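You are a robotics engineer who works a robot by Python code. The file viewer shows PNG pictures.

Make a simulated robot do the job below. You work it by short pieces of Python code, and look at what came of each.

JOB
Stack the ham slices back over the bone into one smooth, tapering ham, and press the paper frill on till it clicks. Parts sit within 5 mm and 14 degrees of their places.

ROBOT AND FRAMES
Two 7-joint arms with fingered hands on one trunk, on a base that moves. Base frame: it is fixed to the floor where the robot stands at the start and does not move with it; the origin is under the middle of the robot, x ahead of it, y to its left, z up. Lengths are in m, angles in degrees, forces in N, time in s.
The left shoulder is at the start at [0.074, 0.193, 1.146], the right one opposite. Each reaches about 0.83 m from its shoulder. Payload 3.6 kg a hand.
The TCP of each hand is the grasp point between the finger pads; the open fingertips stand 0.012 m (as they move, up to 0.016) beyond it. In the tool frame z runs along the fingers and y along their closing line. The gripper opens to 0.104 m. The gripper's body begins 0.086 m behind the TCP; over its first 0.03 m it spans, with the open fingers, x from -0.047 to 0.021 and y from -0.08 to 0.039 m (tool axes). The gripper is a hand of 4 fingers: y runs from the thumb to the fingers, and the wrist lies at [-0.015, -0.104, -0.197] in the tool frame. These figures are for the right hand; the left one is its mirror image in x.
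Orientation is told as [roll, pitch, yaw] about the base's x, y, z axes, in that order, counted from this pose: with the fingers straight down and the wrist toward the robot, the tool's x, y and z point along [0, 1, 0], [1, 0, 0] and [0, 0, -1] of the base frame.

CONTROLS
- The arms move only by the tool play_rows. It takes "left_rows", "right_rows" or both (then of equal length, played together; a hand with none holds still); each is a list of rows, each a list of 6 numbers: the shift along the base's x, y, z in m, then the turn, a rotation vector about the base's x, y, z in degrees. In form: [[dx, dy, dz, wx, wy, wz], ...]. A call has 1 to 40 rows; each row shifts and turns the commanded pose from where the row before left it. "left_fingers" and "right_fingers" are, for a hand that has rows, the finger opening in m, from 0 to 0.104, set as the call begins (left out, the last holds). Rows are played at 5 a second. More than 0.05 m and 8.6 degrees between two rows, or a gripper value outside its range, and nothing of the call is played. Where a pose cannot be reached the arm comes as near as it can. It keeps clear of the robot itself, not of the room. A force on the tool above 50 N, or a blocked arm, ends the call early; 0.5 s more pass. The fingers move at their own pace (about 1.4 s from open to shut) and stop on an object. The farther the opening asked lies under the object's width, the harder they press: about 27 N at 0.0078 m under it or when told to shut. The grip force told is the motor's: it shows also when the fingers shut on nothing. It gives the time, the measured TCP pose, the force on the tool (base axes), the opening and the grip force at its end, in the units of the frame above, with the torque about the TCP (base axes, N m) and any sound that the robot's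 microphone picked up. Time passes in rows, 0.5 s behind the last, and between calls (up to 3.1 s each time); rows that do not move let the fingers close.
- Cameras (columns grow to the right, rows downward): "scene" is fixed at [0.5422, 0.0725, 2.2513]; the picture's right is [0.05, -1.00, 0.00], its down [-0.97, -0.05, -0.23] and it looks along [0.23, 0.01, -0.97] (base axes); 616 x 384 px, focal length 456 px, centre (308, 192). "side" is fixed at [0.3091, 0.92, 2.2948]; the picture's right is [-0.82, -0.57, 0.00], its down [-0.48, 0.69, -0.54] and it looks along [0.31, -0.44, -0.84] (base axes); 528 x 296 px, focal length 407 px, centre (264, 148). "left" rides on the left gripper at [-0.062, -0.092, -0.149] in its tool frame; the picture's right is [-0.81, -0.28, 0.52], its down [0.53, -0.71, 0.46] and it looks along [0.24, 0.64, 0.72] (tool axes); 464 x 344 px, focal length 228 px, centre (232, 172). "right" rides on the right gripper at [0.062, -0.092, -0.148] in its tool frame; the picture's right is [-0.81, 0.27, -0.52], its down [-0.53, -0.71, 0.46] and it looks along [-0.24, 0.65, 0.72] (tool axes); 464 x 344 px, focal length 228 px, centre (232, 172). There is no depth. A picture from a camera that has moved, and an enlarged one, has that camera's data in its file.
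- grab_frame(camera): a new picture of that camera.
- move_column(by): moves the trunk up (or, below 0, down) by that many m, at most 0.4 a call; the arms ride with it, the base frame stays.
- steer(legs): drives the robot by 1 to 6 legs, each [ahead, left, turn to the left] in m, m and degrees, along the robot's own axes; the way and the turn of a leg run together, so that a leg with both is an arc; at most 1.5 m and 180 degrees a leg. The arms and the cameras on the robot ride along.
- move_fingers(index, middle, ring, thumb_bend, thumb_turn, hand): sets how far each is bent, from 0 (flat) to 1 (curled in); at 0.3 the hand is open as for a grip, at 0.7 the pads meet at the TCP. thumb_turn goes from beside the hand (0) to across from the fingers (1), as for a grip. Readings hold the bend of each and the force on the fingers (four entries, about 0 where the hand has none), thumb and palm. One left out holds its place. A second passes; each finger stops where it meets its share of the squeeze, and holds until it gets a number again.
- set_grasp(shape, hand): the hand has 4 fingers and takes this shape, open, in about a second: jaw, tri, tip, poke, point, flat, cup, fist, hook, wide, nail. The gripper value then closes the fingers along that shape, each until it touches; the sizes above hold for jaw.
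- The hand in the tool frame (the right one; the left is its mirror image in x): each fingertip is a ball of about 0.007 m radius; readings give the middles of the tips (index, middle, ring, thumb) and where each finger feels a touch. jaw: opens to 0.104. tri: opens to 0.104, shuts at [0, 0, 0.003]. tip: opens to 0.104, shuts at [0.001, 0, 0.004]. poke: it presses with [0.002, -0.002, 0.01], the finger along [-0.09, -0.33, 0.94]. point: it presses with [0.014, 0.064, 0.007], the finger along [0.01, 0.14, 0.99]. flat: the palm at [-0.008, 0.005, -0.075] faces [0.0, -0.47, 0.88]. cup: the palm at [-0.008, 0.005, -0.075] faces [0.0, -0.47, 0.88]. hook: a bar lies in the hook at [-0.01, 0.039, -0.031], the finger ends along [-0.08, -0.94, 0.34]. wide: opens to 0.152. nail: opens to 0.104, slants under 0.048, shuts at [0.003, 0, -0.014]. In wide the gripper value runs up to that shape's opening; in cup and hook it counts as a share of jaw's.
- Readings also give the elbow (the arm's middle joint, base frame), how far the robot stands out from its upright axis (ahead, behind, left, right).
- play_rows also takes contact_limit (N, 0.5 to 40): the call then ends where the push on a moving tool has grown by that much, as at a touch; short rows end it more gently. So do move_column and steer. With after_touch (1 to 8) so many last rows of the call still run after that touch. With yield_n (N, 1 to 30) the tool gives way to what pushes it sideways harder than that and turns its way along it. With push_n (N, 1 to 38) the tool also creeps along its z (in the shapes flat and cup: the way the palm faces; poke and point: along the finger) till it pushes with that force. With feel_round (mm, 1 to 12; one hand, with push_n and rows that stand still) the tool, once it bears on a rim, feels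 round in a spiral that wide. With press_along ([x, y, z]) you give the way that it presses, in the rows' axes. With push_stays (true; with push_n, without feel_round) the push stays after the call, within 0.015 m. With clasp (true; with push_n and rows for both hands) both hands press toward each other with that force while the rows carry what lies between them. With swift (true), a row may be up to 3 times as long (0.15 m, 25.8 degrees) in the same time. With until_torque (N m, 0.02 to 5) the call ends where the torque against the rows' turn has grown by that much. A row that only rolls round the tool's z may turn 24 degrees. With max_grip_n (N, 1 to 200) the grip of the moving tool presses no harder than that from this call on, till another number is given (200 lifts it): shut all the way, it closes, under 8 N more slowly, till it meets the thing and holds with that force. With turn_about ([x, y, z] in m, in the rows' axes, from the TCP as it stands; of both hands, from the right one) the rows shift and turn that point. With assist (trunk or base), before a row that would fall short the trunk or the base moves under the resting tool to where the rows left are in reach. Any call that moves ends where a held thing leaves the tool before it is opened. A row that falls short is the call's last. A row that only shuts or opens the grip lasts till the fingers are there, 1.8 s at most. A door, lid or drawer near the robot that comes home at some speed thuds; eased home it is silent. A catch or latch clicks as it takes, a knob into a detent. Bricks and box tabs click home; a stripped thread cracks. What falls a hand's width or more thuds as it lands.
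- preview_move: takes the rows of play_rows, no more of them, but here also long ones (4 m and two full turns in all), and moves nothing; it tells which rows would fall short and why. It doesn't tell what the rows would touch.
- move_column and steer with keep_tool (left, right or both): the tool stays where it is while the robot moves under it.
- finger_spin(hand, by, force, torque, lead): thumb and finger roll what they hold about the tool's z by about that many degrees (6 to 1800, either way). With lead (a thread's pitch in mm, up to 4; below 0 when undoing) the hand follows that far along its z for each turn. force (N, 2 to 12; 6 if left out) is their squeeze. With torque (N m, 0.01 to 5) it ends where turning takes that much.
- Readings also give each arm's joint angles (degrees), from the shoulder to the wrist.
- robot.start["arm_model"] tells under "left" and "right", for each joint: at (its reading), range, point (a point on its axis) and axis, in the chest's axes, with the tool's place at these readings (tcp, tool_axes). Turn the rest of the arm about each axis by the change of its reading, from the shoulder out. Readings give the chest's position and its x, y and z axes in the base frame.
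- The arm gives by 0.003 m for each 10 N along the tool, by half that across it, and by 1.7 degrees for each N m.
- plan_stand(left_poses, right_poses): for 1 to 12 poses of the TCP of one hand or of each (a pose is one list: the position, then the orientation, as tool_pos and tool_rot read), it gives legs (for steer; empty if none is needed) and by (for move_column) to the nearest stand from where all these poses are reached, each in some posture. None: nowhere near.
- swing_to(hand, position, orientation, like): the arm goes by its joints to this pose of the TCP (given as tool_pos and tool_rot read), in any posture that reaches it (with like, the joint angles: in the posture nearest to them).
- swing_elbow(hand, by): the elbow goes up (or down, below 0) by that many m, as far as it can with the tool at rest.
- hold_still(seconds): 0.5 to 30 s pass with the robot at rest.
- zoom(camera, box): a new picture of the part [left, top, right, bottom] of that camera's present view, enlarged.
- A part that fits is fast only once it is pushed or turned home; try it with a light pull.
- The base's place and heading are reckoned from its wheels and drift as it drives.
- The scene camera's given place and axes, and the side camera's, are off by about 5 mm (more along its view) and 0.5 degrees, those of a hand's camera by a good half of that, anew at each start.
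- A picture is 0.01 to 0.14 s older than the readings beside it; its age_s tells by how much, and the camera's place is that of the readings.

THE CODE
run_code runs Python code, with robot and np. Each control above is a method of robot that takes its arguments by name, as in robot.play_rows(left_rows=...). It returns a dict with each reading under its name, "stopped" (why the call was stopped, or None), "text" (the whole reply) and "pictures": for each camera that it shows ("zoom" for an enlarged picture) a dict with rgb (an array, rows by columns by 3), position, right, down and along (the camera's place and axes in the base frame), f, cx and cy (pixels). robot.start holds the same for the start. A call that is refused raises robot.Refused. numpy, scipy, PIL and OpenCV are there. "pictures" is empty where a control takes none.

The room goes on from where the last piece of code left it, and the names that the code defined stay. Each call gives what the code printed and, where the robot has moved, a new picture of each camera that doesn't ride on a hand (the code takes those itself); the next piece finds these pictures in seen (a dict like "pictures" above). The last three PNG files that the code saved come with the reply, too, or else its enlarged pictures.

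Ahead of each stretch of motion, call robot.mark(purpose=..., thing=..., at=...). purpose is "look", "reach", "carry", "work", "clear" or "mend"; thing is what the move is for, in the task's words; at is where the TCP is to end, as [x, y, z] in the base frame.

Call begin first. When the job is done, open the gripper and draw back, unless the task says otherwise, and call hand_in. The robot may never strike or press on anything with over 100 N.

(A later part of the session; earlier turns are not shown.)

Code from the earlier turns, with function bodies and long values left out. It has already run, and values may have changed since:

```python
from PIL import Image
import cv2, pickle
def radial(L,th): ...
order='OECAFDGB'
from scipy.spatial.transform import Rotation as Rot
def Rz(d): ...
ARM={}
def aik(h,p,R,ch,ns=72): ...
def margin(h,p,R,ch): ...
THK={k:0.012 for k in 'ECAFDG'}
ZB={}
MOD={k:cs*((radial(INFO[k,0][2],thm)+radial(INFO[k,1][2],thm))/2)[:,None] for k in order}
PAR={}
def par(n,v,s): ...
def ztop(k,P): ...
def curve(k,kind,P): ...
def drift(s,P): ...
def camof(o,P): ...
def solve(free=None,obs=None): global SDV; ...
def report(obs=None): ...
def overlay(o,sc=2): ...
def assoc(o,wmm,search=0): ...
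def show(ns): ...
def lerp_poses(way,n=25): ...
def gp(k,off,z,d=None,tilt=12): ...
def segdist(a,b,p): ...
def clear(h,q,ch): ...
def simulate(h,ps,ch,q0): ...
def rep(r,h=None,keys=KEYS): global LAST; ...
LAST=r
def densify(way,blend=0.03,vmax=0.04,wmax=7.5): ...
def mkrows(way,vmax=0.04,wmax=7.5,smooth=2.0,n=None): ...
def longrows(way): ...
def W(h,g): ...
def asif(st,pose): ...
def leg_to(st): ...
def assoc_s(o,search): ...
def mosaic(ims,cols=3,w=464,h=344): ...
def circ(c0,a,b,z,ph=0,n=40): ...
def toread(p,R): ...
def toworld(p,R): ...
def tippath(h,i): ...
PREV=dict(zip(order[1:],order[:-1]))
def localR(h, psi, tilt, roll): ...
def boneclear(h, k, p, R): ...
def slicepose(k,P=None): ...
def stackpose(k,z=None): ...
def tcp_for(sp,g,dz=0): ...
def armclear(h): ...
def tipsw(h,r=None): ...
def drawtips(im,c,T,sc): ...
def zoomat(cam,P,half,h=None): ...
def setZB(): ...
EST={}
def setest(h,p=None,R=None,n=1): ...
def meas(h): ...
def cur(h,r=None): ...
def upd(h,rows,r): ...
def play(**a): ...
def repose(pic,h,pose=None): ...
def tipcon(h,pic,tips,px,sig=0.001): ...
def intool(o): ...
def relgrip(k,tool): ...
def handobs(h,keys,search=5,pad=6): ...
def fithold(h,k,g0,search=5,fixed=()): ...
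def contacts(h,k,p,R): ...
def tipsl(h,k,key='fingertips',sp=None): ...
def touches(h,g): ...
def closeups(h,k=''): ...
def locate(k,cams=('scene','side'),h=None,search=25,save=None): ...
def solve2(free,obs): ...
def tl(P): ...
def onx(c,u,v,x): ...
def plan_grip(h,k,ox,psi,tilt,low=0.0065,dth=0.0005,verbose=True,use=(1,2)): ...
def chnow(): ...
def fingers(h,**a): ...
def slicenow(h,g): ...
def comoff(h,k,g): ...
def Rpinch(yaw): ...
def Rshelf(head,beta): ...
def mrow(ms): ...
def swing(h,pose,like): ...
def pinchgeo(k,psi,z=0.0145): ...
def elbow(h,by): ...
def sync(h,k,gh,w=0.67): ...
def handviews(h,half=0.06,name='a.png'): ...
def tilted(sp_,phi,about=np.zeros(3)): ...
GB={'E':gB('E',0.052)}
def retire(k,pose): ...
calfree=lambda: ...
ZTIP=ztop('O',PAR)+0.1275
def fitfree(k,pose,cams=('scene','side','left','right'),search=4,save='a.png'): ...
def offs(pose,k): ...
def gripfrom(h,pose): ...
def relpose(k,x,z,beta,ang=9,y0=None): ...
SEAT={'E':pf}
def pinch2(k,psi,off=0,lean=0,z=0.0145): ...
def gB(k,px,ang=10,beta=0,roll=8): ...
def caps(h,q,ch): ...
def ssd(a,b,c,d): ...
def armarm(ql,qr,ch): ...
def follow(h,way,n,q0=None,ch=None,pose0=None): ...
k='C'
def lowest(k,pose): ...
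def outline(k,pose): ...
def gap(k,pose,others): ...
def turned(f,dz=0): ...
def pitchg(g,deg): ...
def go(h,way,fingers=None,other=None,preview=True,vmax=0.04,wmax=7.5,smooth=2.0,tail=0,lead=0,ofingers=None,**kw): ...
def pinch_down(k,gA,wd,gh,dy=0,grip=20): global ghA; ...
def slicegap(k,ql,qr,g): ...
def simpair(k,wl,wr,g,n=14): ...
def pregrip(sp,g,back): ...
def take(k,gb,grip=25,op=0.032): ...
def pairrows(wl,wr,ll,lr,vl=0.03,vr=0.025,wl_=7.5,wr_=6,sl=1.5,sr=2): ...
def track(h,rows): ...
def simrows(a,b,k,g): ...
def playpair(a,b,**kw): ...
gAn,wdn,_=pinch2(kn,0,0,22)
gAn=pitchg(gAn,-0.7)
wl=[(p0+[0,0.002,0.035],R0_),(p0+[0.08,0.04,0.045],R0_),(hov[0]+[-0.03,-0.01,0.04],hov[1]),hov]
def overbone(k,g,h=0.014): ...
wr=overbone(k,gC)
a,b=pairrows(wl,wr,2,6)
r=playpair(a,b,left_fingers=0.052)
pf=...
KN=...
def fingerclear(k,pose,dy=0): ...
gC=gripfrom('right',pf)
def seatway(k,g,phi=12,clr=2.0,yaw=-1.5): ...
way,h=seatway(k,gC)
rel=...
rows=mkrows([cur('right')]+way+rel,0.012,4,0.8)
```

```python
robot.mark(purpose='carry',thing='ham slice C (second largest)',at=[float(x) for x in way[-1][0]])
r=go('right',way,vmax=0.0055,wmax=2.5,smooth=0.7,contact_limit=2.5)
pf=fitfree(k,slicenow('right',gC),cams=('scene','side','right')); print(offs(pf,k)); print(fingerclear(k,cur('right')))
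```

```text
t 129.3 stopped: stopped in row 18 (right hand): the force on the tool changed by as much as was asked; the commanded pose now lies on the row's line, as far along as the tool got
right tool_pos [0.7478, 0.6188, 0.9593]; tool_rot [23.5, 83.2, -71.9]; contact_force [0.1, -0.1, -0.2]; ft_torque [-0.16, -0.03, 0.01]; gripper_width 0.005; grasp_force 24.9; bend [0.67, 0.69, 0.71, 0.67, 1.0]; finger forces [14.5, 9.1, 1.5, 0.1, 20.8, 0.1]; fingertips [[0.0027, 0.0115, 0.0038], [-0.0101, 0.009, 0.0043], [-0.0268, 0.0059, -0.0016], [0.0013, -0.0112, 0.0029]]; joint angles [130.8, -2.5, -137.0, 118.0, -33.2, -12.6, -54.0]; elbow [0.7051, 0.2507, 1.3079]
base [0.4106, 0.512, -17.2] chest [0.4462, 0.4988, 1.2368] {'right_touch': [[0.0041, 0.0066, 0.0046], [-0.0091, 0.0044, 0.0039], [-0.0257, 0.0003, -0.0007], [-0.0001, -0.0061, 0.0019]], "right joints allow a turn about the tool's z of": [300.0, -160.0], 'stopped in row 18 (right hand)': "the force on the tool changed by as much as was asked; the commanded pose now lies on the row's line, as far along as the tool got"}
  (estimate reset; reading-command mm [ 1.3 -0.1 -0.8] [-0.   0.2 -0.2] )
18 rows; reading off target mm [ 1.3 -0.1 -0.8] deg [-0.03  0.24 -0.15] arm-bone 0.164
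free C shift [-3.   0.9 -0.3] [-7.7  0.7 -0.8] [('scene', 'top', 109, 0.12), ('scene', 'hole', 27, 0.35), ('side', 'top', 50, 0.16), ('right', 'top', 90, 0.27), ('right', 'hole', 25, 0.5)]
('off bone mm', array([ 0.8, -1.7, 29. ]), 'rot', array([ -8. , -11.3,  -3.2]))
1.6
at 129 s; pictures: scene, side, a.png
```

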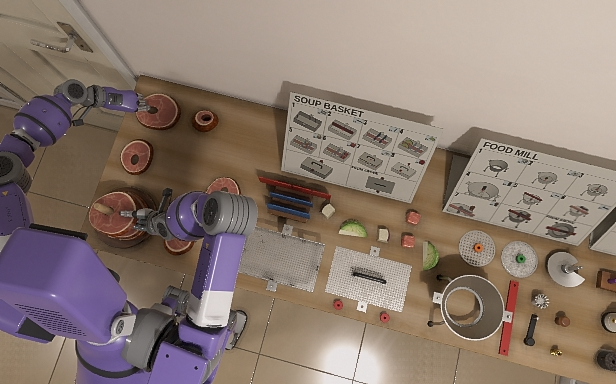

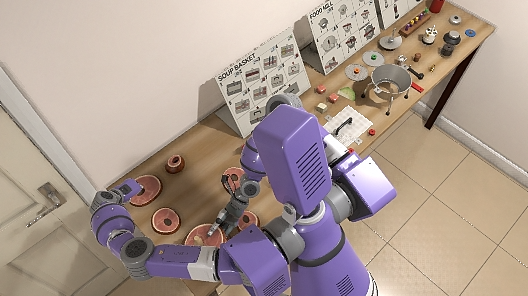

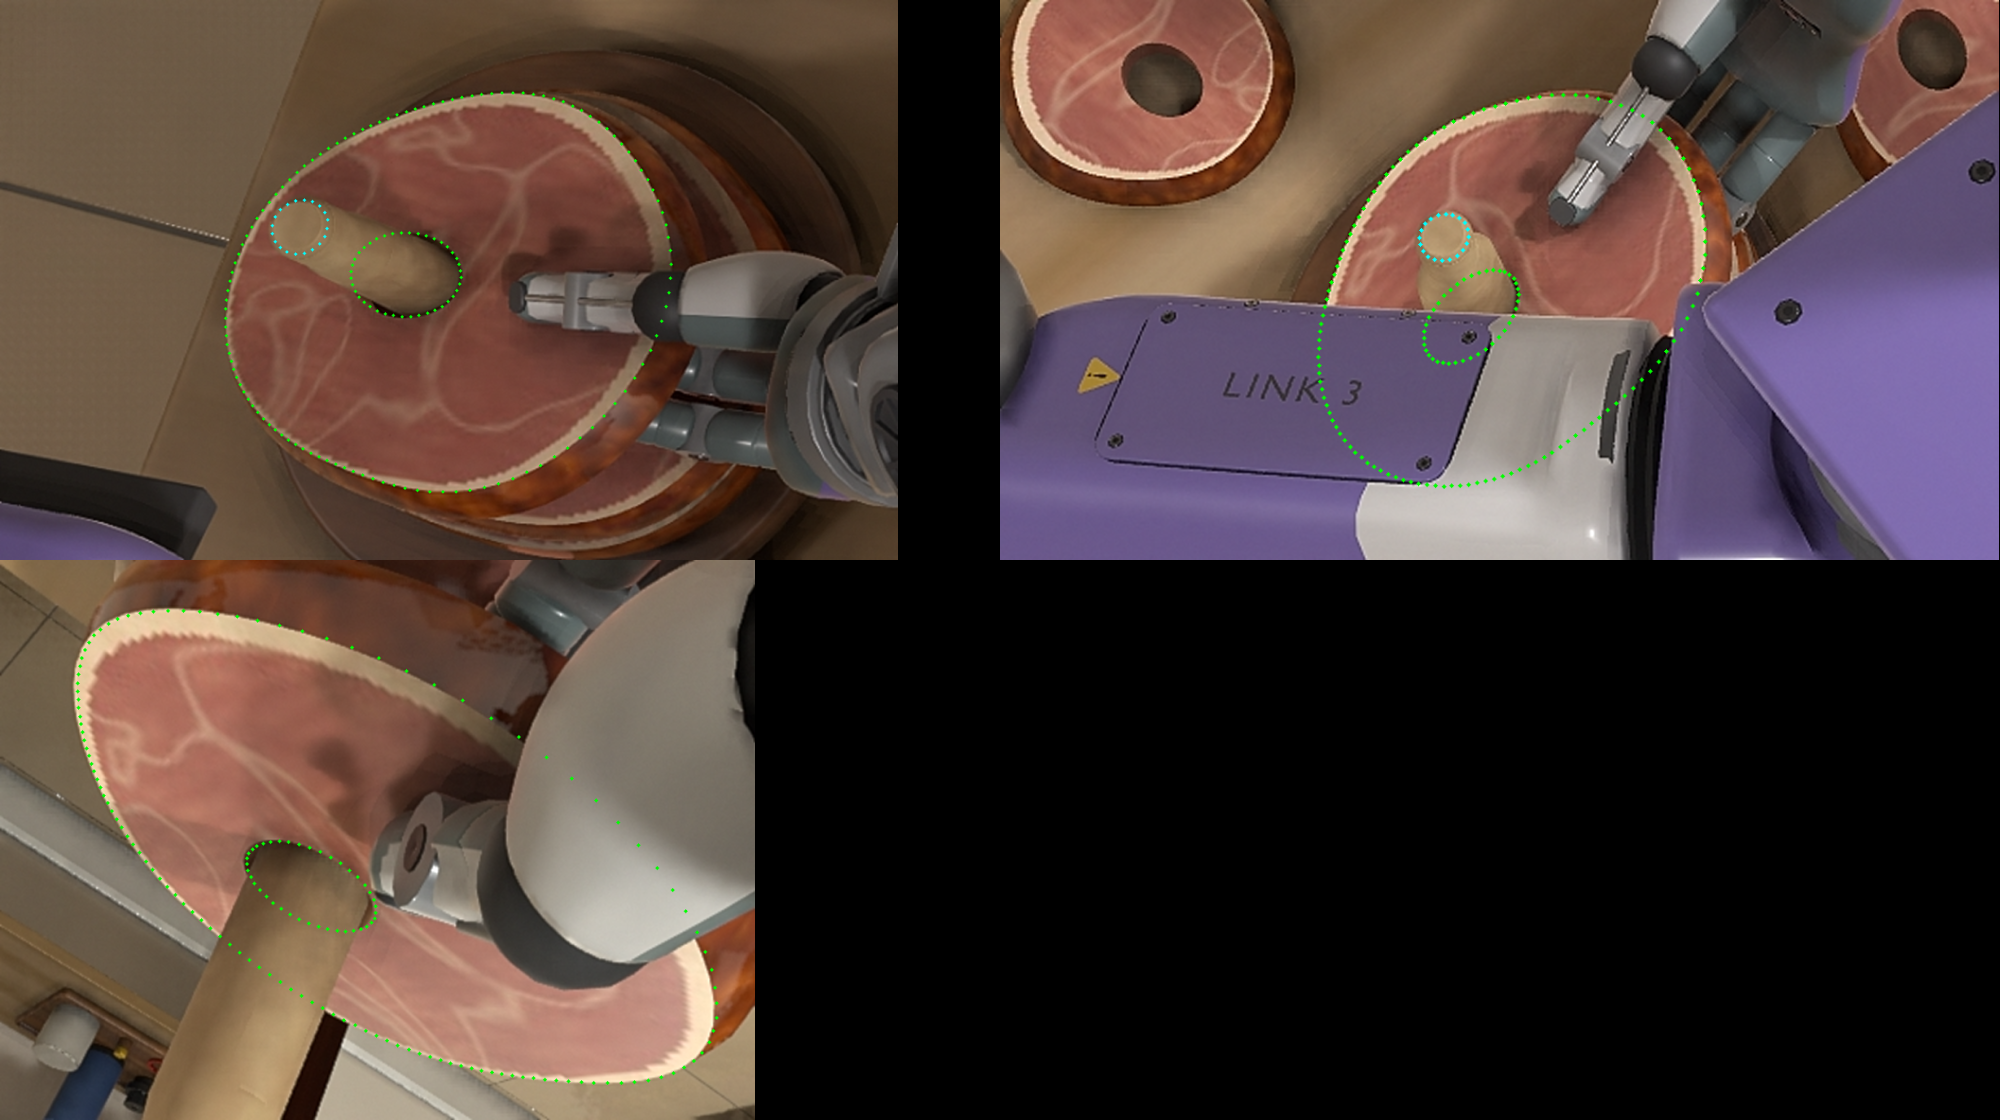

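```python
def letdown(k,ang=6,pts=None,lim=6):
    R_=float(radial(MOD[PREV[k]],np.radians([ang]))[0])*1000
    pts=pts or [(R_-31,40,20),(R_-19,34.5,25),(R_-9,29.5,25),(R_+1,22.5,25),(R_+13,18,25),(R_+33,24,25)]
    rel=[relpose(k,x/1000,z/1000,b,ang=ang) for x,z,b in pts]; print('gaps',[fingerclear(k,w) for w in rel])
    robot.mark(purpose='clear',thing='ham slice '+k,at=[float(x) for x in rel[-1][0]])
    r=fingers('right',thumb_bend=0.52); upd('right',[],r)
    r=go('right',rel,vmax=0.008,wmax=4,smooth=0.8,contact_limit=lim)
    pf=fitfree(k,stackpose(k),cams=('scene','side','right'),search=6); print(offs(pf,k)); SEAT[k]=pf; return pf
pf=letdown('C')
```

```text
gaps [np.float64(7.4), np.float64(5.8), np.float64(5.1), np.float64(4.7), np.float64(8.9), np.float64(29.0)]
t 130.4 stopped: None
right tool_pos [0.7476, 0.6188, 0.9596]; tool_rot [24.1, 83.3, -71.2]; contact_force [-0.1, -0.2, 0.9]; ft_torque [-0.13, 0.02, 0.03]; gripper_width 0.0268; grasp_force 2.6; bend [0.67, 0.69, 0.71, 0.58, 1.0]; finger forces [1.1, 4.4, 0.2, 0.0, 0.0, 0.0]; fingertips [[0.0027, 0.0115, 0.0038], [-0.0101, 0.009, 0.0043], [-0.027, 0.0057, -0.0021], [-0.0028, -0.0308, 0.0035]]; joint angles [130.7, -2.4, -137.0, 118.1, -33.3, -12.6, -54.1]; elbow [0.7051, 0.2507, 1.3079]
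base [0.4106, 0.512, -17.2] chest [0.4461, 0.4987, 1.2368] {'left_mean force': [0.34, -0.08, -0.1], 'right_mean force': [0.59, -0.31, -0.15], 'right_touch': [[0.0032, 0.0062, 0.0051], [-0.0109, 0.0474, -0.03], None, None]}
t 134.4 stopped: None
right tool_pos [0.7422, 0.5431, 0.9387]; tool_rot [-0.1, 65.2, -95.2]; contact_force [0.7, 0.3, 0.7]; ft_torque [-0.03, 0.01, 0.01]; gripper_width 0.0268; grasp_force 0.1; bend [0.66, 0.69, 0.71, 0.58, 1.0]; finger forces [0.0, 0.1, 0.0, 0.0, 0.1, 0.0]; fingertips [[0.0027, 0.0115, 0.0038], [-0.0101, 0.009, 0.0043], [-0.0274, 0.0064, -0.0012], [-0.0028, -0.0308, 0.0035]]; joint angles [144.4, -6.4, -144.5, 121.9, -27.3, -2.5, -50.6]; elbow [0.6836, 0.2765, 1.3705]
base [0.4106, 0.512, -17.2] chest [0.4461, 0.4987, 1.2367] {"right joints allow a turn about the tool's z of": [290.0, -10.0]}
14 rows; reading off target mm [-0.8  0.5 -0.4] deg [0.2  0.02 0.26] arm-bone 0.199
free C shift [ 1.2 -0.3  0.3] [0.9 0.6 1.7] [('scene', 'top', 111, 0.22), ('scene', 'hole', 25, 0.21), ('side', 'top', 51, 0.16), ('right', 'top', 67, 0.23)]
('off bone mm', array([0. , 1.3, 0.3]), 'rot', array([0.9, 0.6, 1.7]))
at 134 s; pictures: scene, side, a.png
```

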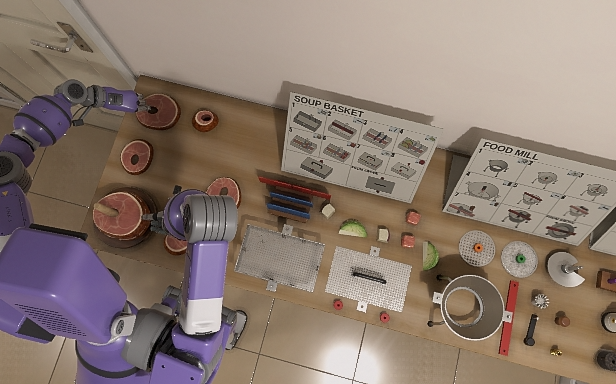

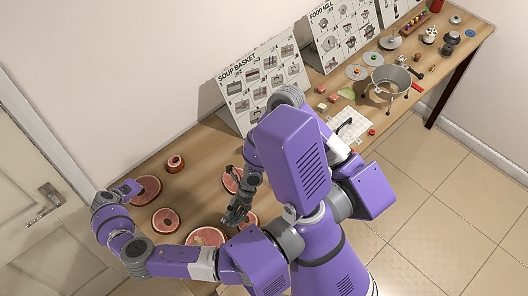

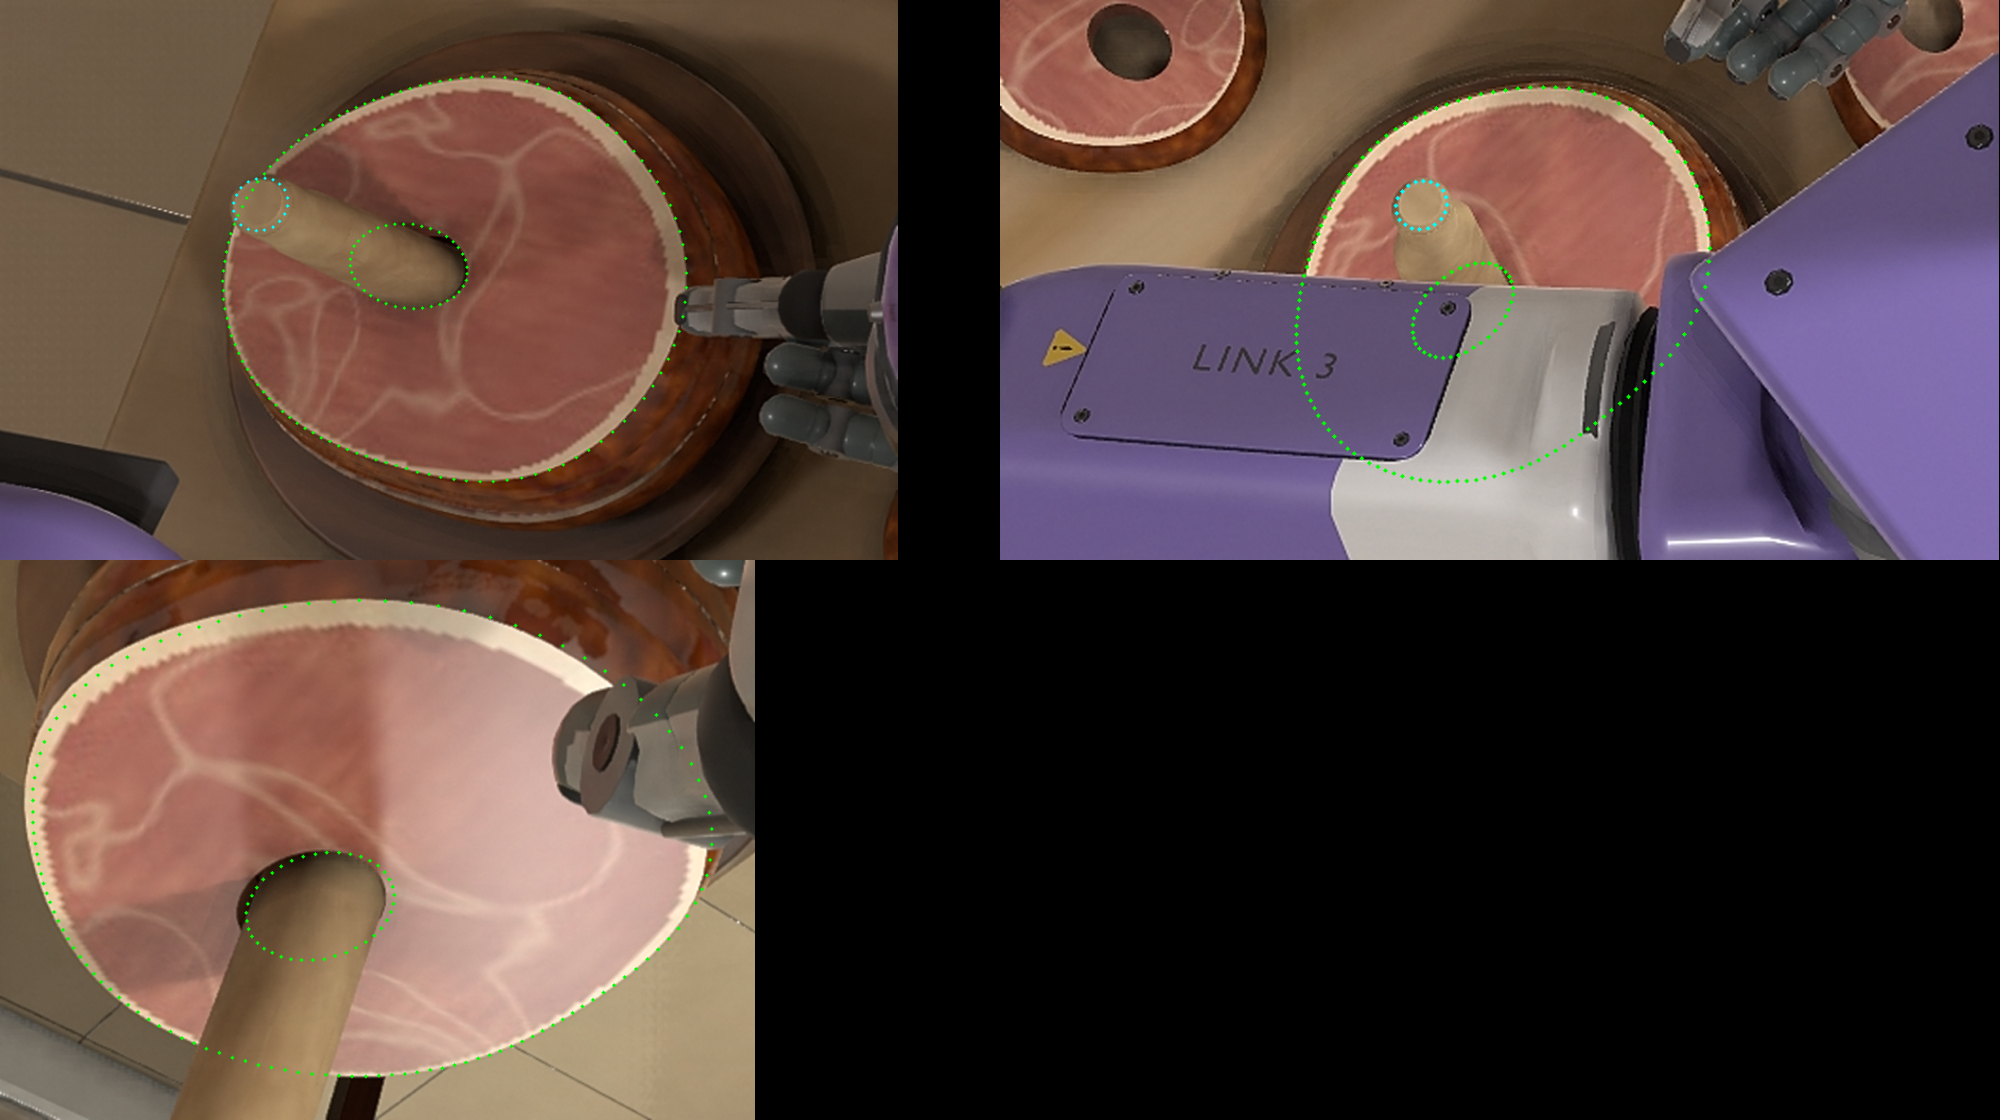

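```python
k='A'; gA,wd=gAn,wdn; ch=chnow()
gh,im=fithold('left',k,relgrip(k,toworld(*cur('left')))); touches('left',gh); Image.fromarray(im).save('a.png')
GB[k]=gB(k,0.047,6,roll=6)
HOk=(np.array([0.91,0.53,0.955]),stackpose(k)[1])
def carryway(k,g,HOk,start=None):
    sp=slicepose(k); h0=np.degrees(PAR[k][2]); h1=np.degrees(np.arctan2(HOk[1][1,0],HOk[1][0,0]))
    if h0>100: h0-=360
    return [tcp_for((sp[0]+[0,0,0.03],sp[1]),g),tcp_for((np.r_[sp[0][:2]*.7+HOk[0][:2]*.3,HOk[0][2]-0.01],Rz(h0*.7+h1*.3)),g),tcp_for(HOk,g)]
pg=pregrip(HOk,GB[k],0.085); gp=tcp_for(HOk,GB[k]); pr,Rr=cur('right')
wr=[(pr+[0.0,-0.05,0.02],Rshelf(84,18)),(pg[0]+[-0.06,-0.01,0.004],Rshelf(84,5)),pg,gp]
wl=carryway(k,gA,HOk)
_e=EST['left']; setest('left',*tcp_for(slicepose(k),gA))
a,b=pairrows(wl,wr,0,0,vl=0.028,vr=0.024,sl=2,sr=1.5); print(len(a))
for (ql,ml,pl,Rl),(qr,mr,pr_,Rr_) in zip(track('left',a),track('right',b)): print(ql.round(),round(ml),qr.round(),round(mr),armarm(ql,qr,ch)[0],round(clear('left',ql,ch)[0],3),slicegap(k,ql,qr,gA),(pr_-pl).round(3))
EST['left']=_e
```

```text
held A shift mm [1.  0.6 1.1] turn deg [-0.2  0.2  0.2] [('top', 92, 0.27), ('hole', 40, 0.27)]
   index [-4.5 -0.5 40.1] touch None
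   middle [-43.  -12.9  89.7] touch None
   ring [-45.8  -0.  103. ] touch None
   thumb [-73.   -1.   39.3] touch None
16
[  97.   50.  -97.   51.  138.  -48. -107.] 26 [ 144.   -4. -145.  123.  -44.   -3.  -36.] 2 0.232 0.134 ((0.297, 'fing'), 0.299, np.float64(0.866)) [-0.367 -0.123  0.062]
[ 100.   52.  -98.   55.  137.  -47. -104.] 27 [ 142.    3. -146.  124.  -34.   -2.  -51.] 1 0.256 0.144 ((0.295, 'fing'), 0.296, np.float64(0.882)) [-0.364 -0.141  0.053]
[ 104.   55. -102.   62.  135.  -46. -100.] 29 [ 140.   11. -146.  125.  -33.    1.  -59.] 1 0.265 0.16 ((0.281, 'fing'), 0.285, np.float64(0.903)) [-0.35  -0.157  0.04 ]
[ 106.   59. -102.   71.  131.  -44.  -94.] 33 [ 137.   19. -144.  123.  -36.    6.  -61.] 3 0.265 0.171 ((0.254, 'fing'), 0.269, np.float64(0.92)) [-0.319 -0.168  0.025]
[ 108.   62. -102.   78.  126.  -44.  -88.] 38 [ 133.   25. -140.  119.  -39.   12.  -64.] 7 0.258 0.174 ((0.222, 'fing'), 0.252, np.float64(0.936)) [-0.285 -0.176  0.01 ]
[ 111.   65. -104.   85.  124.  -42.  -84.] 40 [ 128.   31. -135.  114.  -40.   19.  -68.] 12 0.233 0.172 ((0.19, 'fing'), 0.233, np.float64(0.945)) [-0.247 -0.183  0.002]
[ 113.   67. -105.   93.  120.  -40.  -79.] 42 [ 124.   35. -131.  110.  -37.   25.  -74.] 16 0.206 0.163 ((0.156, 'fing'), 0.212, np.float64(0.948)) [-0.206 -0.189  0.   ]
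[ 113.   69. -106.   99.  115.  -39.  -74.] 41 [ 120.   38. -126.  104.  -36.   30.  -79.] 21 0.185 0.151 ((0.127, 'fing'), 0.193, np.float64(0.95)) [-0.165 -0.196 -0.001]
[ 114.   71. -106.  105.  111.  -38.  -69.] 39 [ 116.   38. -123.   99.  -33.   35.  -85.] 24 0.165 0.138 ((0.099, 'fing'), 0.175, np.float64(0.952)) [-0.124 -0.198 -0.002]
[ 114.   72. -106.  111.  106.  -37.  -63.] 33 [ 113.   37. -120.   93.  -29.   37.  -90.] 27 0.139 0.124 ((0.064, 'fing'), 0.159, np.float64(0.953)) [-0.078 -0.188 -0.005]
[ 113.   73. -105.  115.  102.  -37.  -59.] 29 [ 110.   34. -117.   87.  -26.   38.  -95.] 30 0.121 0.114 ((0.037, 'fing'), 0.15, np.float64(0.955)) [-0.037 -0.176 -0.008]
[ 114.   73. -106.  116.  101.  -36.  -58.] 28 [ 109.   31. -117.   83.  -24.   38.  -98.] 30 0.105 0.11 ((0.018, 'fing'), 0.146, np.float64(0.955)) [-0.018 -0.162 -0.009]
[ 114.   73. -106.  116.  101.  -36.  -58.] 28 [ 109.   28. -118.   83.  -23.   36.  -97.] 29 0.082 0.11 ((-0.005, 'fing'), 0.146, np.float64(0.955)) [-0.014 -0.139 -0.009]
[ 114.   73. -106.  116.  101.  -36.  -58.] 28 [ 110.   25. -119.   84.  -22.   33.  -96.] 28 0.059 0.11 ((-0.028, 'fing'), 0.146, np.float64(0.955)) [-0.012 -0.115 -0.009]
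[ 114.   73. -106.  116.  101.  -36.  -58.] 28 [ 110.   22. -119.   84.  -21.   31.  -95.] 28 0.038 0.11 ((-0.036, 'fing'), 0.146, np.float64(0.955)) [-0.01  -0.095 -0.009]
[ 114.   73. -106.  116.  101.  -36.  -58.] 28 [ 111.   21. -119.   83.  -21.   30.  -95.] 28 0.03 0.11 ((-0.037, 'fing'), 0.146, np.float64(0.955)) [-0.009 -0.087 -0.009]
at 134 s; pictures: a.png
```

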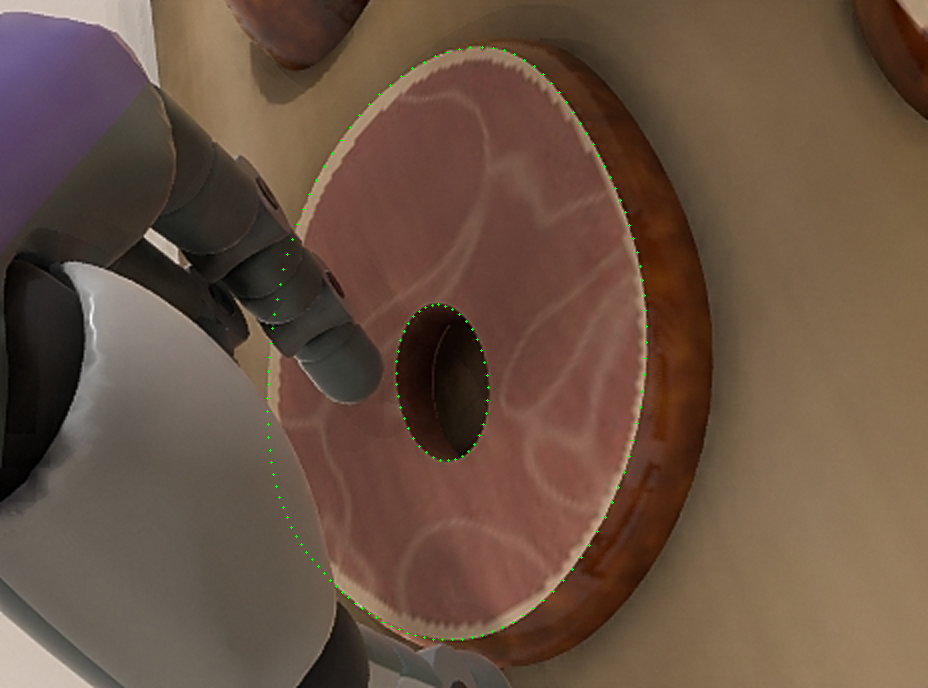

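```python
def hbone(h,q,ch=None):
    bone=np.array([[*PAR['O'][:2],z] for z in np.linspace(0.9,ZTIP,9)])
    return min((round(float(segdist(c[1],c[2],bone))-c[3]-0.014,3),c[0]) for c in caps(h,q,ch or chnow()))
for xy in[(0.91,0.53),(0.93,0.51),(0.92,0.49)]:
    HOk=(np.r_[xy,0.955],stackpose(k)[1]); _e=EST['left']; setest('left',*tcp_for(slicepose(k),gA)); t=track('left',mkrows([cur('left')]+carryway(k,gA,HOk),0.028)); EST['left']=_e
    print(xy,min(hbone('left',x[0]) for x in t),round(min(x[1] for x in t)),round(margin('right',*pregrip(HOk,GB[k],0.085),ch)),round(margin('right',*tcp_for(HOk,GB[k]),ch)))
HOk=(np.array([0.92,0.50,0.955]),stackpose(k)[1]); pg=pregrip(HOk,GB[k],0.085)
wr=[(pr+[0.005,-0.05,0.02],Rshelf(84,18)),(pg[0]+[-0.07,0.02,0.004],Rshelf(84,5)),pg]
sync('left',k,gh)
wl=[tcp_for(slicepose(k),gA,0.012),tcp_for(slicepose(k),gA,-0.0012)]
a,b=pairrows(wl,wr,0,0,vl=0.004,vr=0.028,sl=2,sr=1.5); print(len(a))
robot.mark(purpose='reach',thing='ham slice A (third)',at=[float(x) for x in wl[-1][0]])
r=playpair(a,b,right_fingers=0.045)
g,im=fithold('left',k,relgrip(k,toworld(*cur('left')))); touches('left',g); Image.fromarray(im).save('a.png')
```

```text
(0.91, 0.53) (0.046, 'cam') 26 58 49
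(0.93, 0.51) (0.059, 'cam') 26 56 48
(0.92, 0.49) (0.051, 'cam') 25 58 51
12
t 137.2 stopped: None
left tool_pos [1.1095, 0.6585, 0.8735]; tool_rot [22.2, -0.7, -93.4]; contact_force [-1.0, -0.2, 2.1]; ft_torque [0.11, 0.02, 0.01]; gripper_width 0.0528; grasp_force 0.0; bend [0.49, 0.93, 0.95, 0.5, 1.0]; finger forces [0.0, 0.1, 0.1, 0.1, 1.6, 0.1]; fingertips [[0.0009, 0.0337, 0.0037], [0.0082, -0.0039, -0.0476], [0.0251, -0.0065, -0.0551], [0.0, -0.0348, 0.0029]]; joint angles [96.1, 49.3, -96.7, 50.1, 138.9, -47.2, -108.1]; elbow [0.7923, 0.8237, 1.1635]
right tool_pos [0.9088, 0.3721, 0.9598]; tool_rot [88.3, 83.9, -6.7]; contact_force [-1.4, 0.1, 0.1]; ft_torque [0.02, 0.01, 0.0]; gripper_width 0.0432; grasp_force 0.1; bend [0.53, 0.53, 0.53, 0.55, 1.0]; finger forces [0.0, 0.0, 0.0, 0.0, 0.1, 0.0]; fingertips [[0.0064, 0.0286, 0.0034], [-0.0113, 0.0295, 0.0043], [-0.0288, 0.0301, 0.0012], [-0.0006, -0.0305, 0.0025]]; joint angles [105.7, 33.8, -111.2, 77.1, -27.8, 46.4, -99.0]; elbow [0.6237, 0.0855, 1.1868]
base [0.4106, 0.512, -17.2] chest [0.446, 0.4987, 1.2366] {'left_touch': [None, None, None, [-0.0031, -0.0377, 0.0121]], "left joints allow a turn about the tool's z of": [30.0, -70.0], "right joints allow a turn about the tool's z of": [50.0, -70.0]}
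arm-bone 0.13
held A shift mm [-0.5  0.1  0.1] turn deg [-0.3  0.2  0.4] [('top', 66, 0.25), ('hole', 31, 0.29)]
   index [-3.2  0.4 10.4] touch None
   middle [-41.6 -12.   60.1] touch None
   ring [-44.3   0.8  73.4] touch None
   thumb [-71.7  -0.    9.8] touch [-74.4   0.7   0.1]
at 137 s; pictures: scene, side, a.png
```

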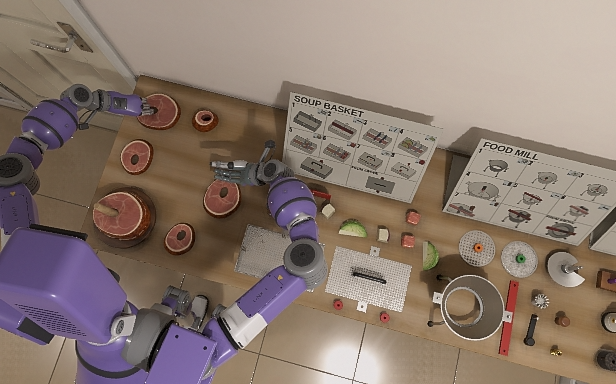

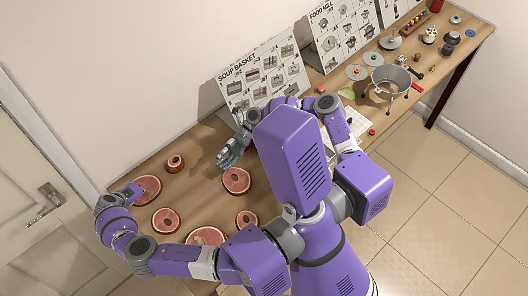

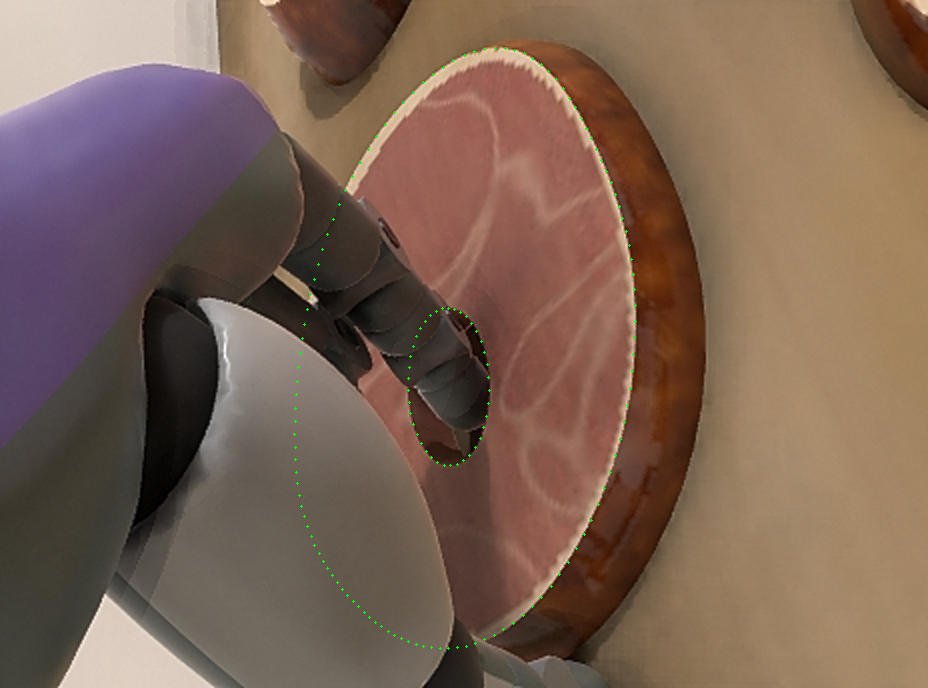

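```python
def track(h,rows,q=None,pose=None):
    q=np.array(LAST[h+'_joint angles'] if q is None else q); p,R=pose or cur(h); out=[]; ch=chnow()
    for w in rows:
        p=p+w[:3]; R=Rot.from_rotvec(np.radians(w[3:])).as_matrix()@R; Q,el,mg=aik(h,p,R,ch,ns=180)
        if not len(Q): out.append((q,-99,p,R)); continue
        c=np.linalg.norm(Q-q,axis=1)+np.maximum(0,15-mg)*1.5; j=np.argmin(c); q=Q[j]; out.append((q,mg[j],p,R))
    return out
Q,el,mg=aik('right',*cur('right'),chnow(),ns=45); q0=np.array(LAST['right_joint angles'])
gp=tcp_for(HOk,GB[k]); top=tcp_for(stackpose(k,ZTIP+0.014),GB[k])
wy=[gp,(np.r_[gp[0][:2]+[-0.015,0.01],top[0][2]-0.01],gp[1]),(np.r_[(gp[0][:2]+top[0][:2])/2,top[0][2]+0.010],top[1]),top]
rows=mkrows([cur('right')]+wy,0.025)
for q,e,m in zip(Q,el,mg):
    if np.abs(q-q0).max()<70 and e[2]<1.21:
        t=track('right',rows,q); print(q.round(),e.round(2),round(m),'->',t[-1][0].round(),round(min(x[1] for x in t)),round(min(x[0][5] for x in t)))
```

```text
[ 85.  35. -76.  77. -60.  59. -82.] [0.59 0.09 1.11] 56 -> [  96.   21.  -91.  125. -113.   40.    1.] 19 38
[ 79.  33. -66.  77. -68.  64. -80.] [0.59 0.1  1.09] 51 -> [  83.   20.  -79.  125. -114.   52.   -6.] 19 52
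[ 74.  31. -57.  77. -75.  69. -78.] [0.59 0.11 1.07] 46 -> [  76.   19.  -72.  125. -115.   59.   -9.] 19 58
[ 70.  28. -49.  77. -81.  74. -77.] [0.58 0.12 1.05] 41 -> [  68.   16.  -65.  125. -117.   67.  -14.] 19 67
[ 107.   33. -114.   77.  -24.   45. -101.] [0.62 0.09 1.19] 33 -> [ 144.    1. -134.  125.  -53.  -16.  -30.] 13 -16
[ 102.   35. -105.   77.  -34.   48.  -95.] [0.62 0.08 1.17] 42 -> [ 144.    1. -134.  125.  -53.  -16.  -30.] 13 -16
[ 96.  36. -95.  77. -44.  51. -90.] [0.61 0.08 1.15] 52 -> [ 144.    1. -134.  125.  -53.  -16.  -30.] 13 -16
[ 90.  36. -85.  77. -52.  55. -86.] [0.6  0.08 1.13] 59 -> [ 105.   21.  -99.  125. -114.   32.    8.] 19 23
at 137 s; pictures: none, as the robot has not moved
```

```python
r=elbow('right',-0.09)
r=play(left_rows=[[0]*6]*5,left_fingers=round(wd-0.018,4),max_grip_n=12)
g,im=fithold('left',k,g); touches('left',g); Image.fromarray(im).save('a.png')
if LAST['left_grasp_force']>8:
    robot.mark(purpose='carry',thing='ham slice A (third)',at=[float(x) for x in tcp_for(HOk,g)[0]])
    r=play(left_rows=[[0,0,z,0,0,0] for z in(.002,.005,.007,.006)])
    gh2,im=fithold('left',k,g,search=8); touches('left',gh2); print(lowest(k,slicenow('left',gh2)))
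    Image.fromarray(im).save('b.png')
```

```text
t 138.5 stopped: None
right tool_pos [0.9101, 0.3719, 0.9609]; tool_rot [86.6, 83.9, -8.5]; joint angles [81.4, 34.1, -70.1, 77.3, -65.1, 62.1, -80.3]; elbow [0.5908, 0.0934, 1.0952]
base [0.4106, 0.512, -17.2] chest [0.4458, 0.4988, 1.2371] {'left_touch': [None, None, None, [-0.0038, -0.0376, 0.0119]]}
arm-bone 0.425
t 140.6 stopped: None
left tool_pos [1.1092, 0.6562, 0.873]; tool_rot [22.2, -0.7, -93.5]; contact_force [0.1, -0.6, 2.0]; ft_torque [0.04, -0.02, -0.02]; gripper_width 0.0288; grasp_force 7.9; bend [0.58, 1.0, 1.0, 0.58, 1.0]; finger forces [9.1, 0.1, 0.0, 0.0, 7.9, 0.1]; fingertips [[0.0004, 0.0207, 0.0026], [0.0083, -0.0018, -0.058], [0.0255, -0.0053, -0.0654], [0.0009, -0.0242, 0.003]]; joint angles [95.9, 49.2, -96.6, 49.8, 139.1, -47.3, -108.4]; elbow [0.7904, 0.8196, 1.1601]
base [0.4106, 0.512, -17.2] chest [0.4458, 0.4985, 1.2371] {'left_mean force': [0.16, -0.12, 1.98], 'left_touch': [[0.0, 0.0167, 0.004], None, None, [0.0002, -0.0203, 0.0041]], 'right_mean force': [0.04, 0.1, -0.07], "left joints allow a turn about the tool's z of": [30.0, -70.0]}
held A shift mm [-0.5  0.4 -0.5] turn deg [ 0.3 -0.1 -0.6] [('top', 63, 0.22), ('hole', 23, 0.31)]
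   index [-15.6  -0.8  11.6] touch [-19.6  -0.7  10.1]
   middle [-38.9 -16.3  70.5] touch None
   ring [-42.5  -3.2  83.8] touch None
   thumb [-60.5  -0.2  10.9] touch [-56.6  -0.4   9.7]
at 141 s; pictures: scene, side, a.png
```

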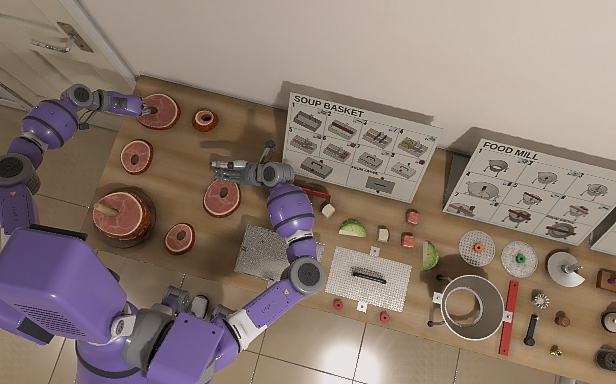

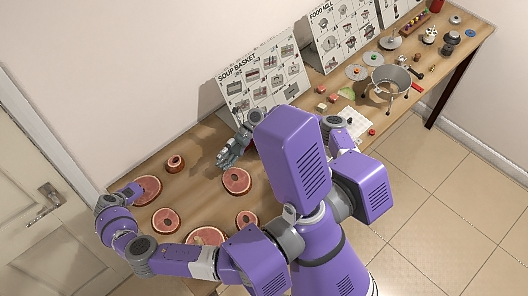

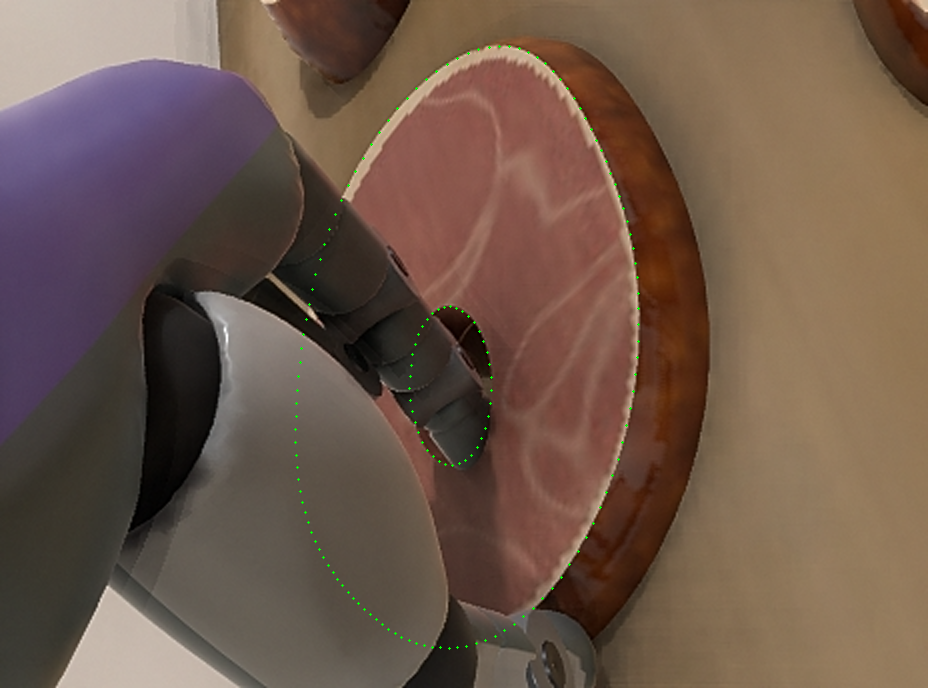

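```python
robot.mark(purpose='carry',thing='ham slice A (third)',at=[float(x) for x in tcp_for(HOk,g)[0]])
r=play(left_rows=[[0,0,z,0,0,0] for z in(.002,.005,.007,.006)])
gh2,im=fithold('left',k,g,search=8); touches('left',gh2); print(lowest(k,slicenow('left',gh2)))
Image.fromarray(im).save('b.png')
```

```text
t 141.9 stopped: None
left tool_pos [1.11, 0.6587, 0.8917]; tool_rot [22.1, -0.6, -93.4]; contact_force [-0.7, 0.2, -1.7]; ft_torque [0.07, 0.02, 0.01]; gripper_width 0.0299; grasp_force 12.4; bend [0.59, 1.0, 1.0, 0.57, 1.0]; finger forces [8.7, 0.0, 0.0, 0.0, 7.7, 0.1]; fingertips [[0.0004, 0.0207, 0.0026], [0.0081, -0.0026, -0.0602], [0.0253, -0.0049, -0.0661], [0.0003, -0.0251, 0.0029]]; joint angles [98.3, 50.8, -96.9, 52.6, 137.0, -47.9, -105.3]; elbow [0.7871, 0.8272, 1.1741]
base [0.4106, 0.512, -17.2] chest [0.4461, 0.4987, 1.2371] {'left_touch': [[0.0009, 0.0171, 0.004], None, None, [-0.0013, -0.0207, 0.0051]], "left joints allow a turn about the tool's z of": [30.0, -70.0]}
held A shift mm [ 0.   0.7 -1.2] turn deg [-0.2  0.7  2.3] [('top', 63, 0.22), ('hole', 19, 0.27)]
   index [-15.9  -0.9  12.7] touch [-19.4   0.2  11.5]
   middle [-41.3 -16.7  73.1] touch None
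   ring [-43.4  -2.9  85. ] touch None
   thumb [-61.6   0.9  11.2] touch [-57.2   0.1   8.7]
(np.float64(17.0), array([0.088, 0.014]))
at 142 s; pictures: scene, side, b.png
```

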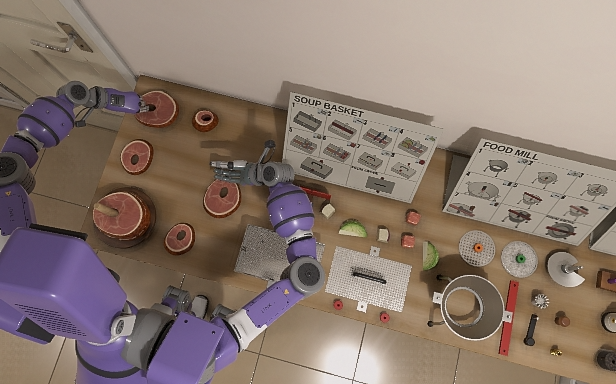

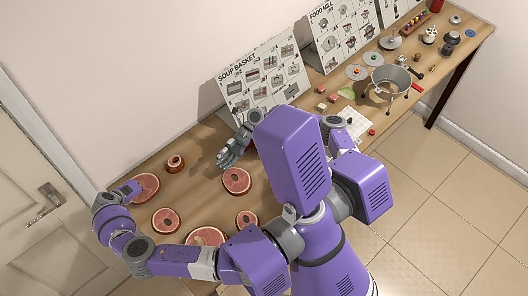

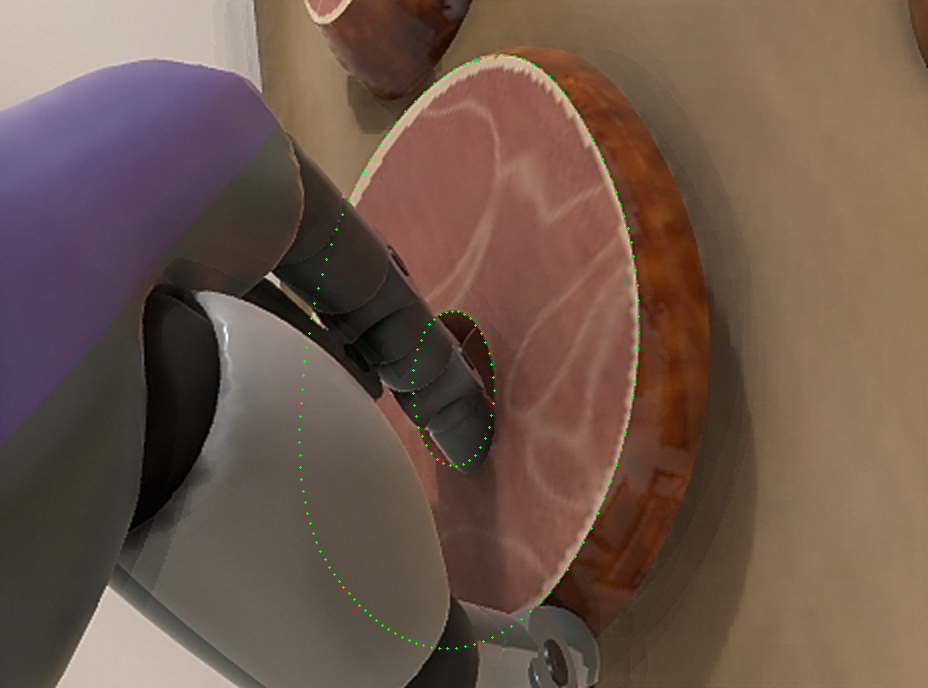

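```python
def handover(k,g,HOk,wl,vl=0.03,op=0.036,grip=25,lag=4):
    gp=tcp_for(HOk,GB[k]); n=len(mkrows([cur('left')]+wl,vl,7.5,2))
    a,b=pairrows(wl,[gp],0,max(0,n-lag+2),vl=vl,vr=0.026,sl=2,sr=1.2)
    r=playpair(a,b,right_fingers=op)
    if r is None or r['stopped']: return None
    ga,im=fithold('left',k,g,search=6); touches('left',ga)
    sp=slicenow('left',ga); t=toworld(*cur('right')); gb0=(sp[1].T@(t[0]-sp[0]),sp[1].T@t[1]); gb,im2=fithold('right',k,gb0)
    Image.fromarray(np.hstack([cv2.resize(i,(900,670)) for i in(im,im2)])).save('b.png')
    e=GB[k][0]-gb[0]; er=np.degrees(Rot.from_matrix(GB[k][1]@gb[1].T).as_rotvec()); print('to correct mm',(e*1000).round(1),er.round(1))
    if np.linalg.norm(e)>0.008 or np.linalg.norm(er)>14: print('TOO FAR OFF'); return None
    p,R=cur('right'); Rs=R@gb[1].T; rows=mkrows([(p,R),(p+Rs@e,Rs@GB[k][1])],smooth=0.5,n=2)
    r=play(right_rows=rows+[[0]*6]*3,right_fingers=0.0,max_grip_n=grip)
    g2,im=fithold('right',k,GB[k],search=6); touches('right',g2); Image.fromarray(im).save('a.png'); return g2
wl=carryway(k,gh2,HOk)[1:]
gR=handover(k,gh2,HOk,wl)
```

```text
t 145.1 stopped: None
left tool_pos [0.9272, 0.5431, 0.9694]; tool_rot [22.1, -1.4, -103.7]; contact_force [0.2, 0.2, -2.1]; ft_torque [0.11, 0.0, -0.01]; gripper_width 0.029; grasp_force 11.9; bend [0.59, 1.0, 1.0, 0.57, 1.0]; finger forces [11.1, 0.0, 0.0, 0.0, 9.7, 0.1]; fingertips [[0.0002, 0.0196, 0.0033], [0.0081, -0.0026, -0.0602], [0.0253, -0.0049, -0.0661], [-0.0004, -0.0243, 0.0034]]; joint angles [118.1, 66.5, -111.8, 112.3, 105.2, -32.9, -60.4]; elbow [0.7443, 0.8977, 1.2368]
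right tool_pos [0.9194, 0.457, 0.9593]; tool_rot [88.4, 84.0, -7.1]; contact_force [-0.1, 0.4, 0.0]; ft_torque [-0.01, -0.04, -0.03]; gripper_width 0.0375; grasp_force 0.0; bend [0.57, 0.56, 0.56, 0.55, 1.0]; finger forces [0.0, 0.1, 0.0, 0.1, 0.1, 0.0]; fingertips [[0.0064, 0.0247, 0.0043], [-0.0112, 0.025, 0.0034], [-0.0284, 0.0259, 0.0013], [0.0003, -0.0264, 0.0016]]; joint angles [82.0, 25.9, -73.8, 79.4, -71.2, 54.6, -70.6]; elbow [0.6187, 0.1279, 1.0876]
base [0.4106, 0.512, -17.2] chest [0.4466, 0.4987, 1.2378] {'left_touch': [[-0.0012, 0.0169, 0.0037], None, None, [-0.0013, -0.0203, 0.0049]], "left joints allow a turn about the tool's z of": [190.0, -10.0], "right joints allow a turn about the tool's z of": [50.0, -80.0]}
arm-bone 0.116
held A shift mm [-0.6 -1.3 -0. ] turn deg [-0.6  0.2 -0.4] [('top', 63, 0.25), ('hole', 20, 0.38)]
   index [-16.3   0.3  11.9] touch [-19.1  -0.8  10.9]
   middle [-40.9 -16.4  72.8] touch None
   ring [-43.1  -2.8  84.8] touch None
   thumb [-60.2   1.2  10.3] touch [-56.2   0.8   8.7]
held A shift mm [-1.9 -0.4  0.1] turn deg [-0.3  0.   0.1] [('top', 72, 0.25), ('hole', 12, 0.38)]
to correct mm [-2.5 -2.2 -0.2] [-1.   0.3 -0.3]
t 146.6 stopped: None
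right tool_pos [0.9173, 0.4583, 0.9595]; tool_rot [94.8, 84.8, -1.2]; contact_force [0.4, -1.0, 0.9]; ft_torque [0.0, -0.03, -0.02]; gripper_width 0.0038; grasp_force 17.5; bend [0.67, 0.69, 0.7, 0.67, 1.0]; finger forces [1.5, 1.2, 0.6, 0.0, 2.5, 0.0]; fingertips [[0.0059, 0.0091, 0.0059], [-0.0108, 0.0066, 0.005], [-0.028, 0.0051, 0.0005], [-0.0013, -0.0161, 0.0043]]; joint angles [81.6, 25.8, -73.7, 79.5, -70.8, 54.5, -70.1]; elbow [0.62, 0.1278, 1.0907]
base [0.4106, 0.512, -17.2] chest [0.4466, 0.4987, 1.2378] {'left_mean force': [-0.07, 0.15, -1.61], 'left_touch': [[-0.0011, 0.0154, 0.0034], None, None, [-0.0017, -0.0196, 0.005]], 'right_mean force': [-0.08, -0.01, 0.11], 'right_touch': [[0.0071, 0.0041, 0.0051], [-0.0103, 0.0022, 0.0053], [-0.027, -0.0007, 0.0007], [0.0, -0.0087, 0.004]], "right joints allow a turn about the tool's z of": [50.0, -80.0]}
held A shift mm [ 0.3 -0.9  1.4] turn deg [-1.3 -1.4 -0.6] [('top', 88, 0.27), ('hole', 17, 0.28)]
   index [42.4 14.1 -5.6] touch [43.2 14.7 -0.5]
   middle [45.2 -2.6 -5.3] touch [45.  -2.7 -0.9]
   ring [ 51.7 -19.2  -6.2] touch [ 51.6 -19.   -0.3]
   thumb [45.7  4.  18.4] touch [45.6  6.2 11.2]
at 147 s; pictures: scene, side, b.png, a.png
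```

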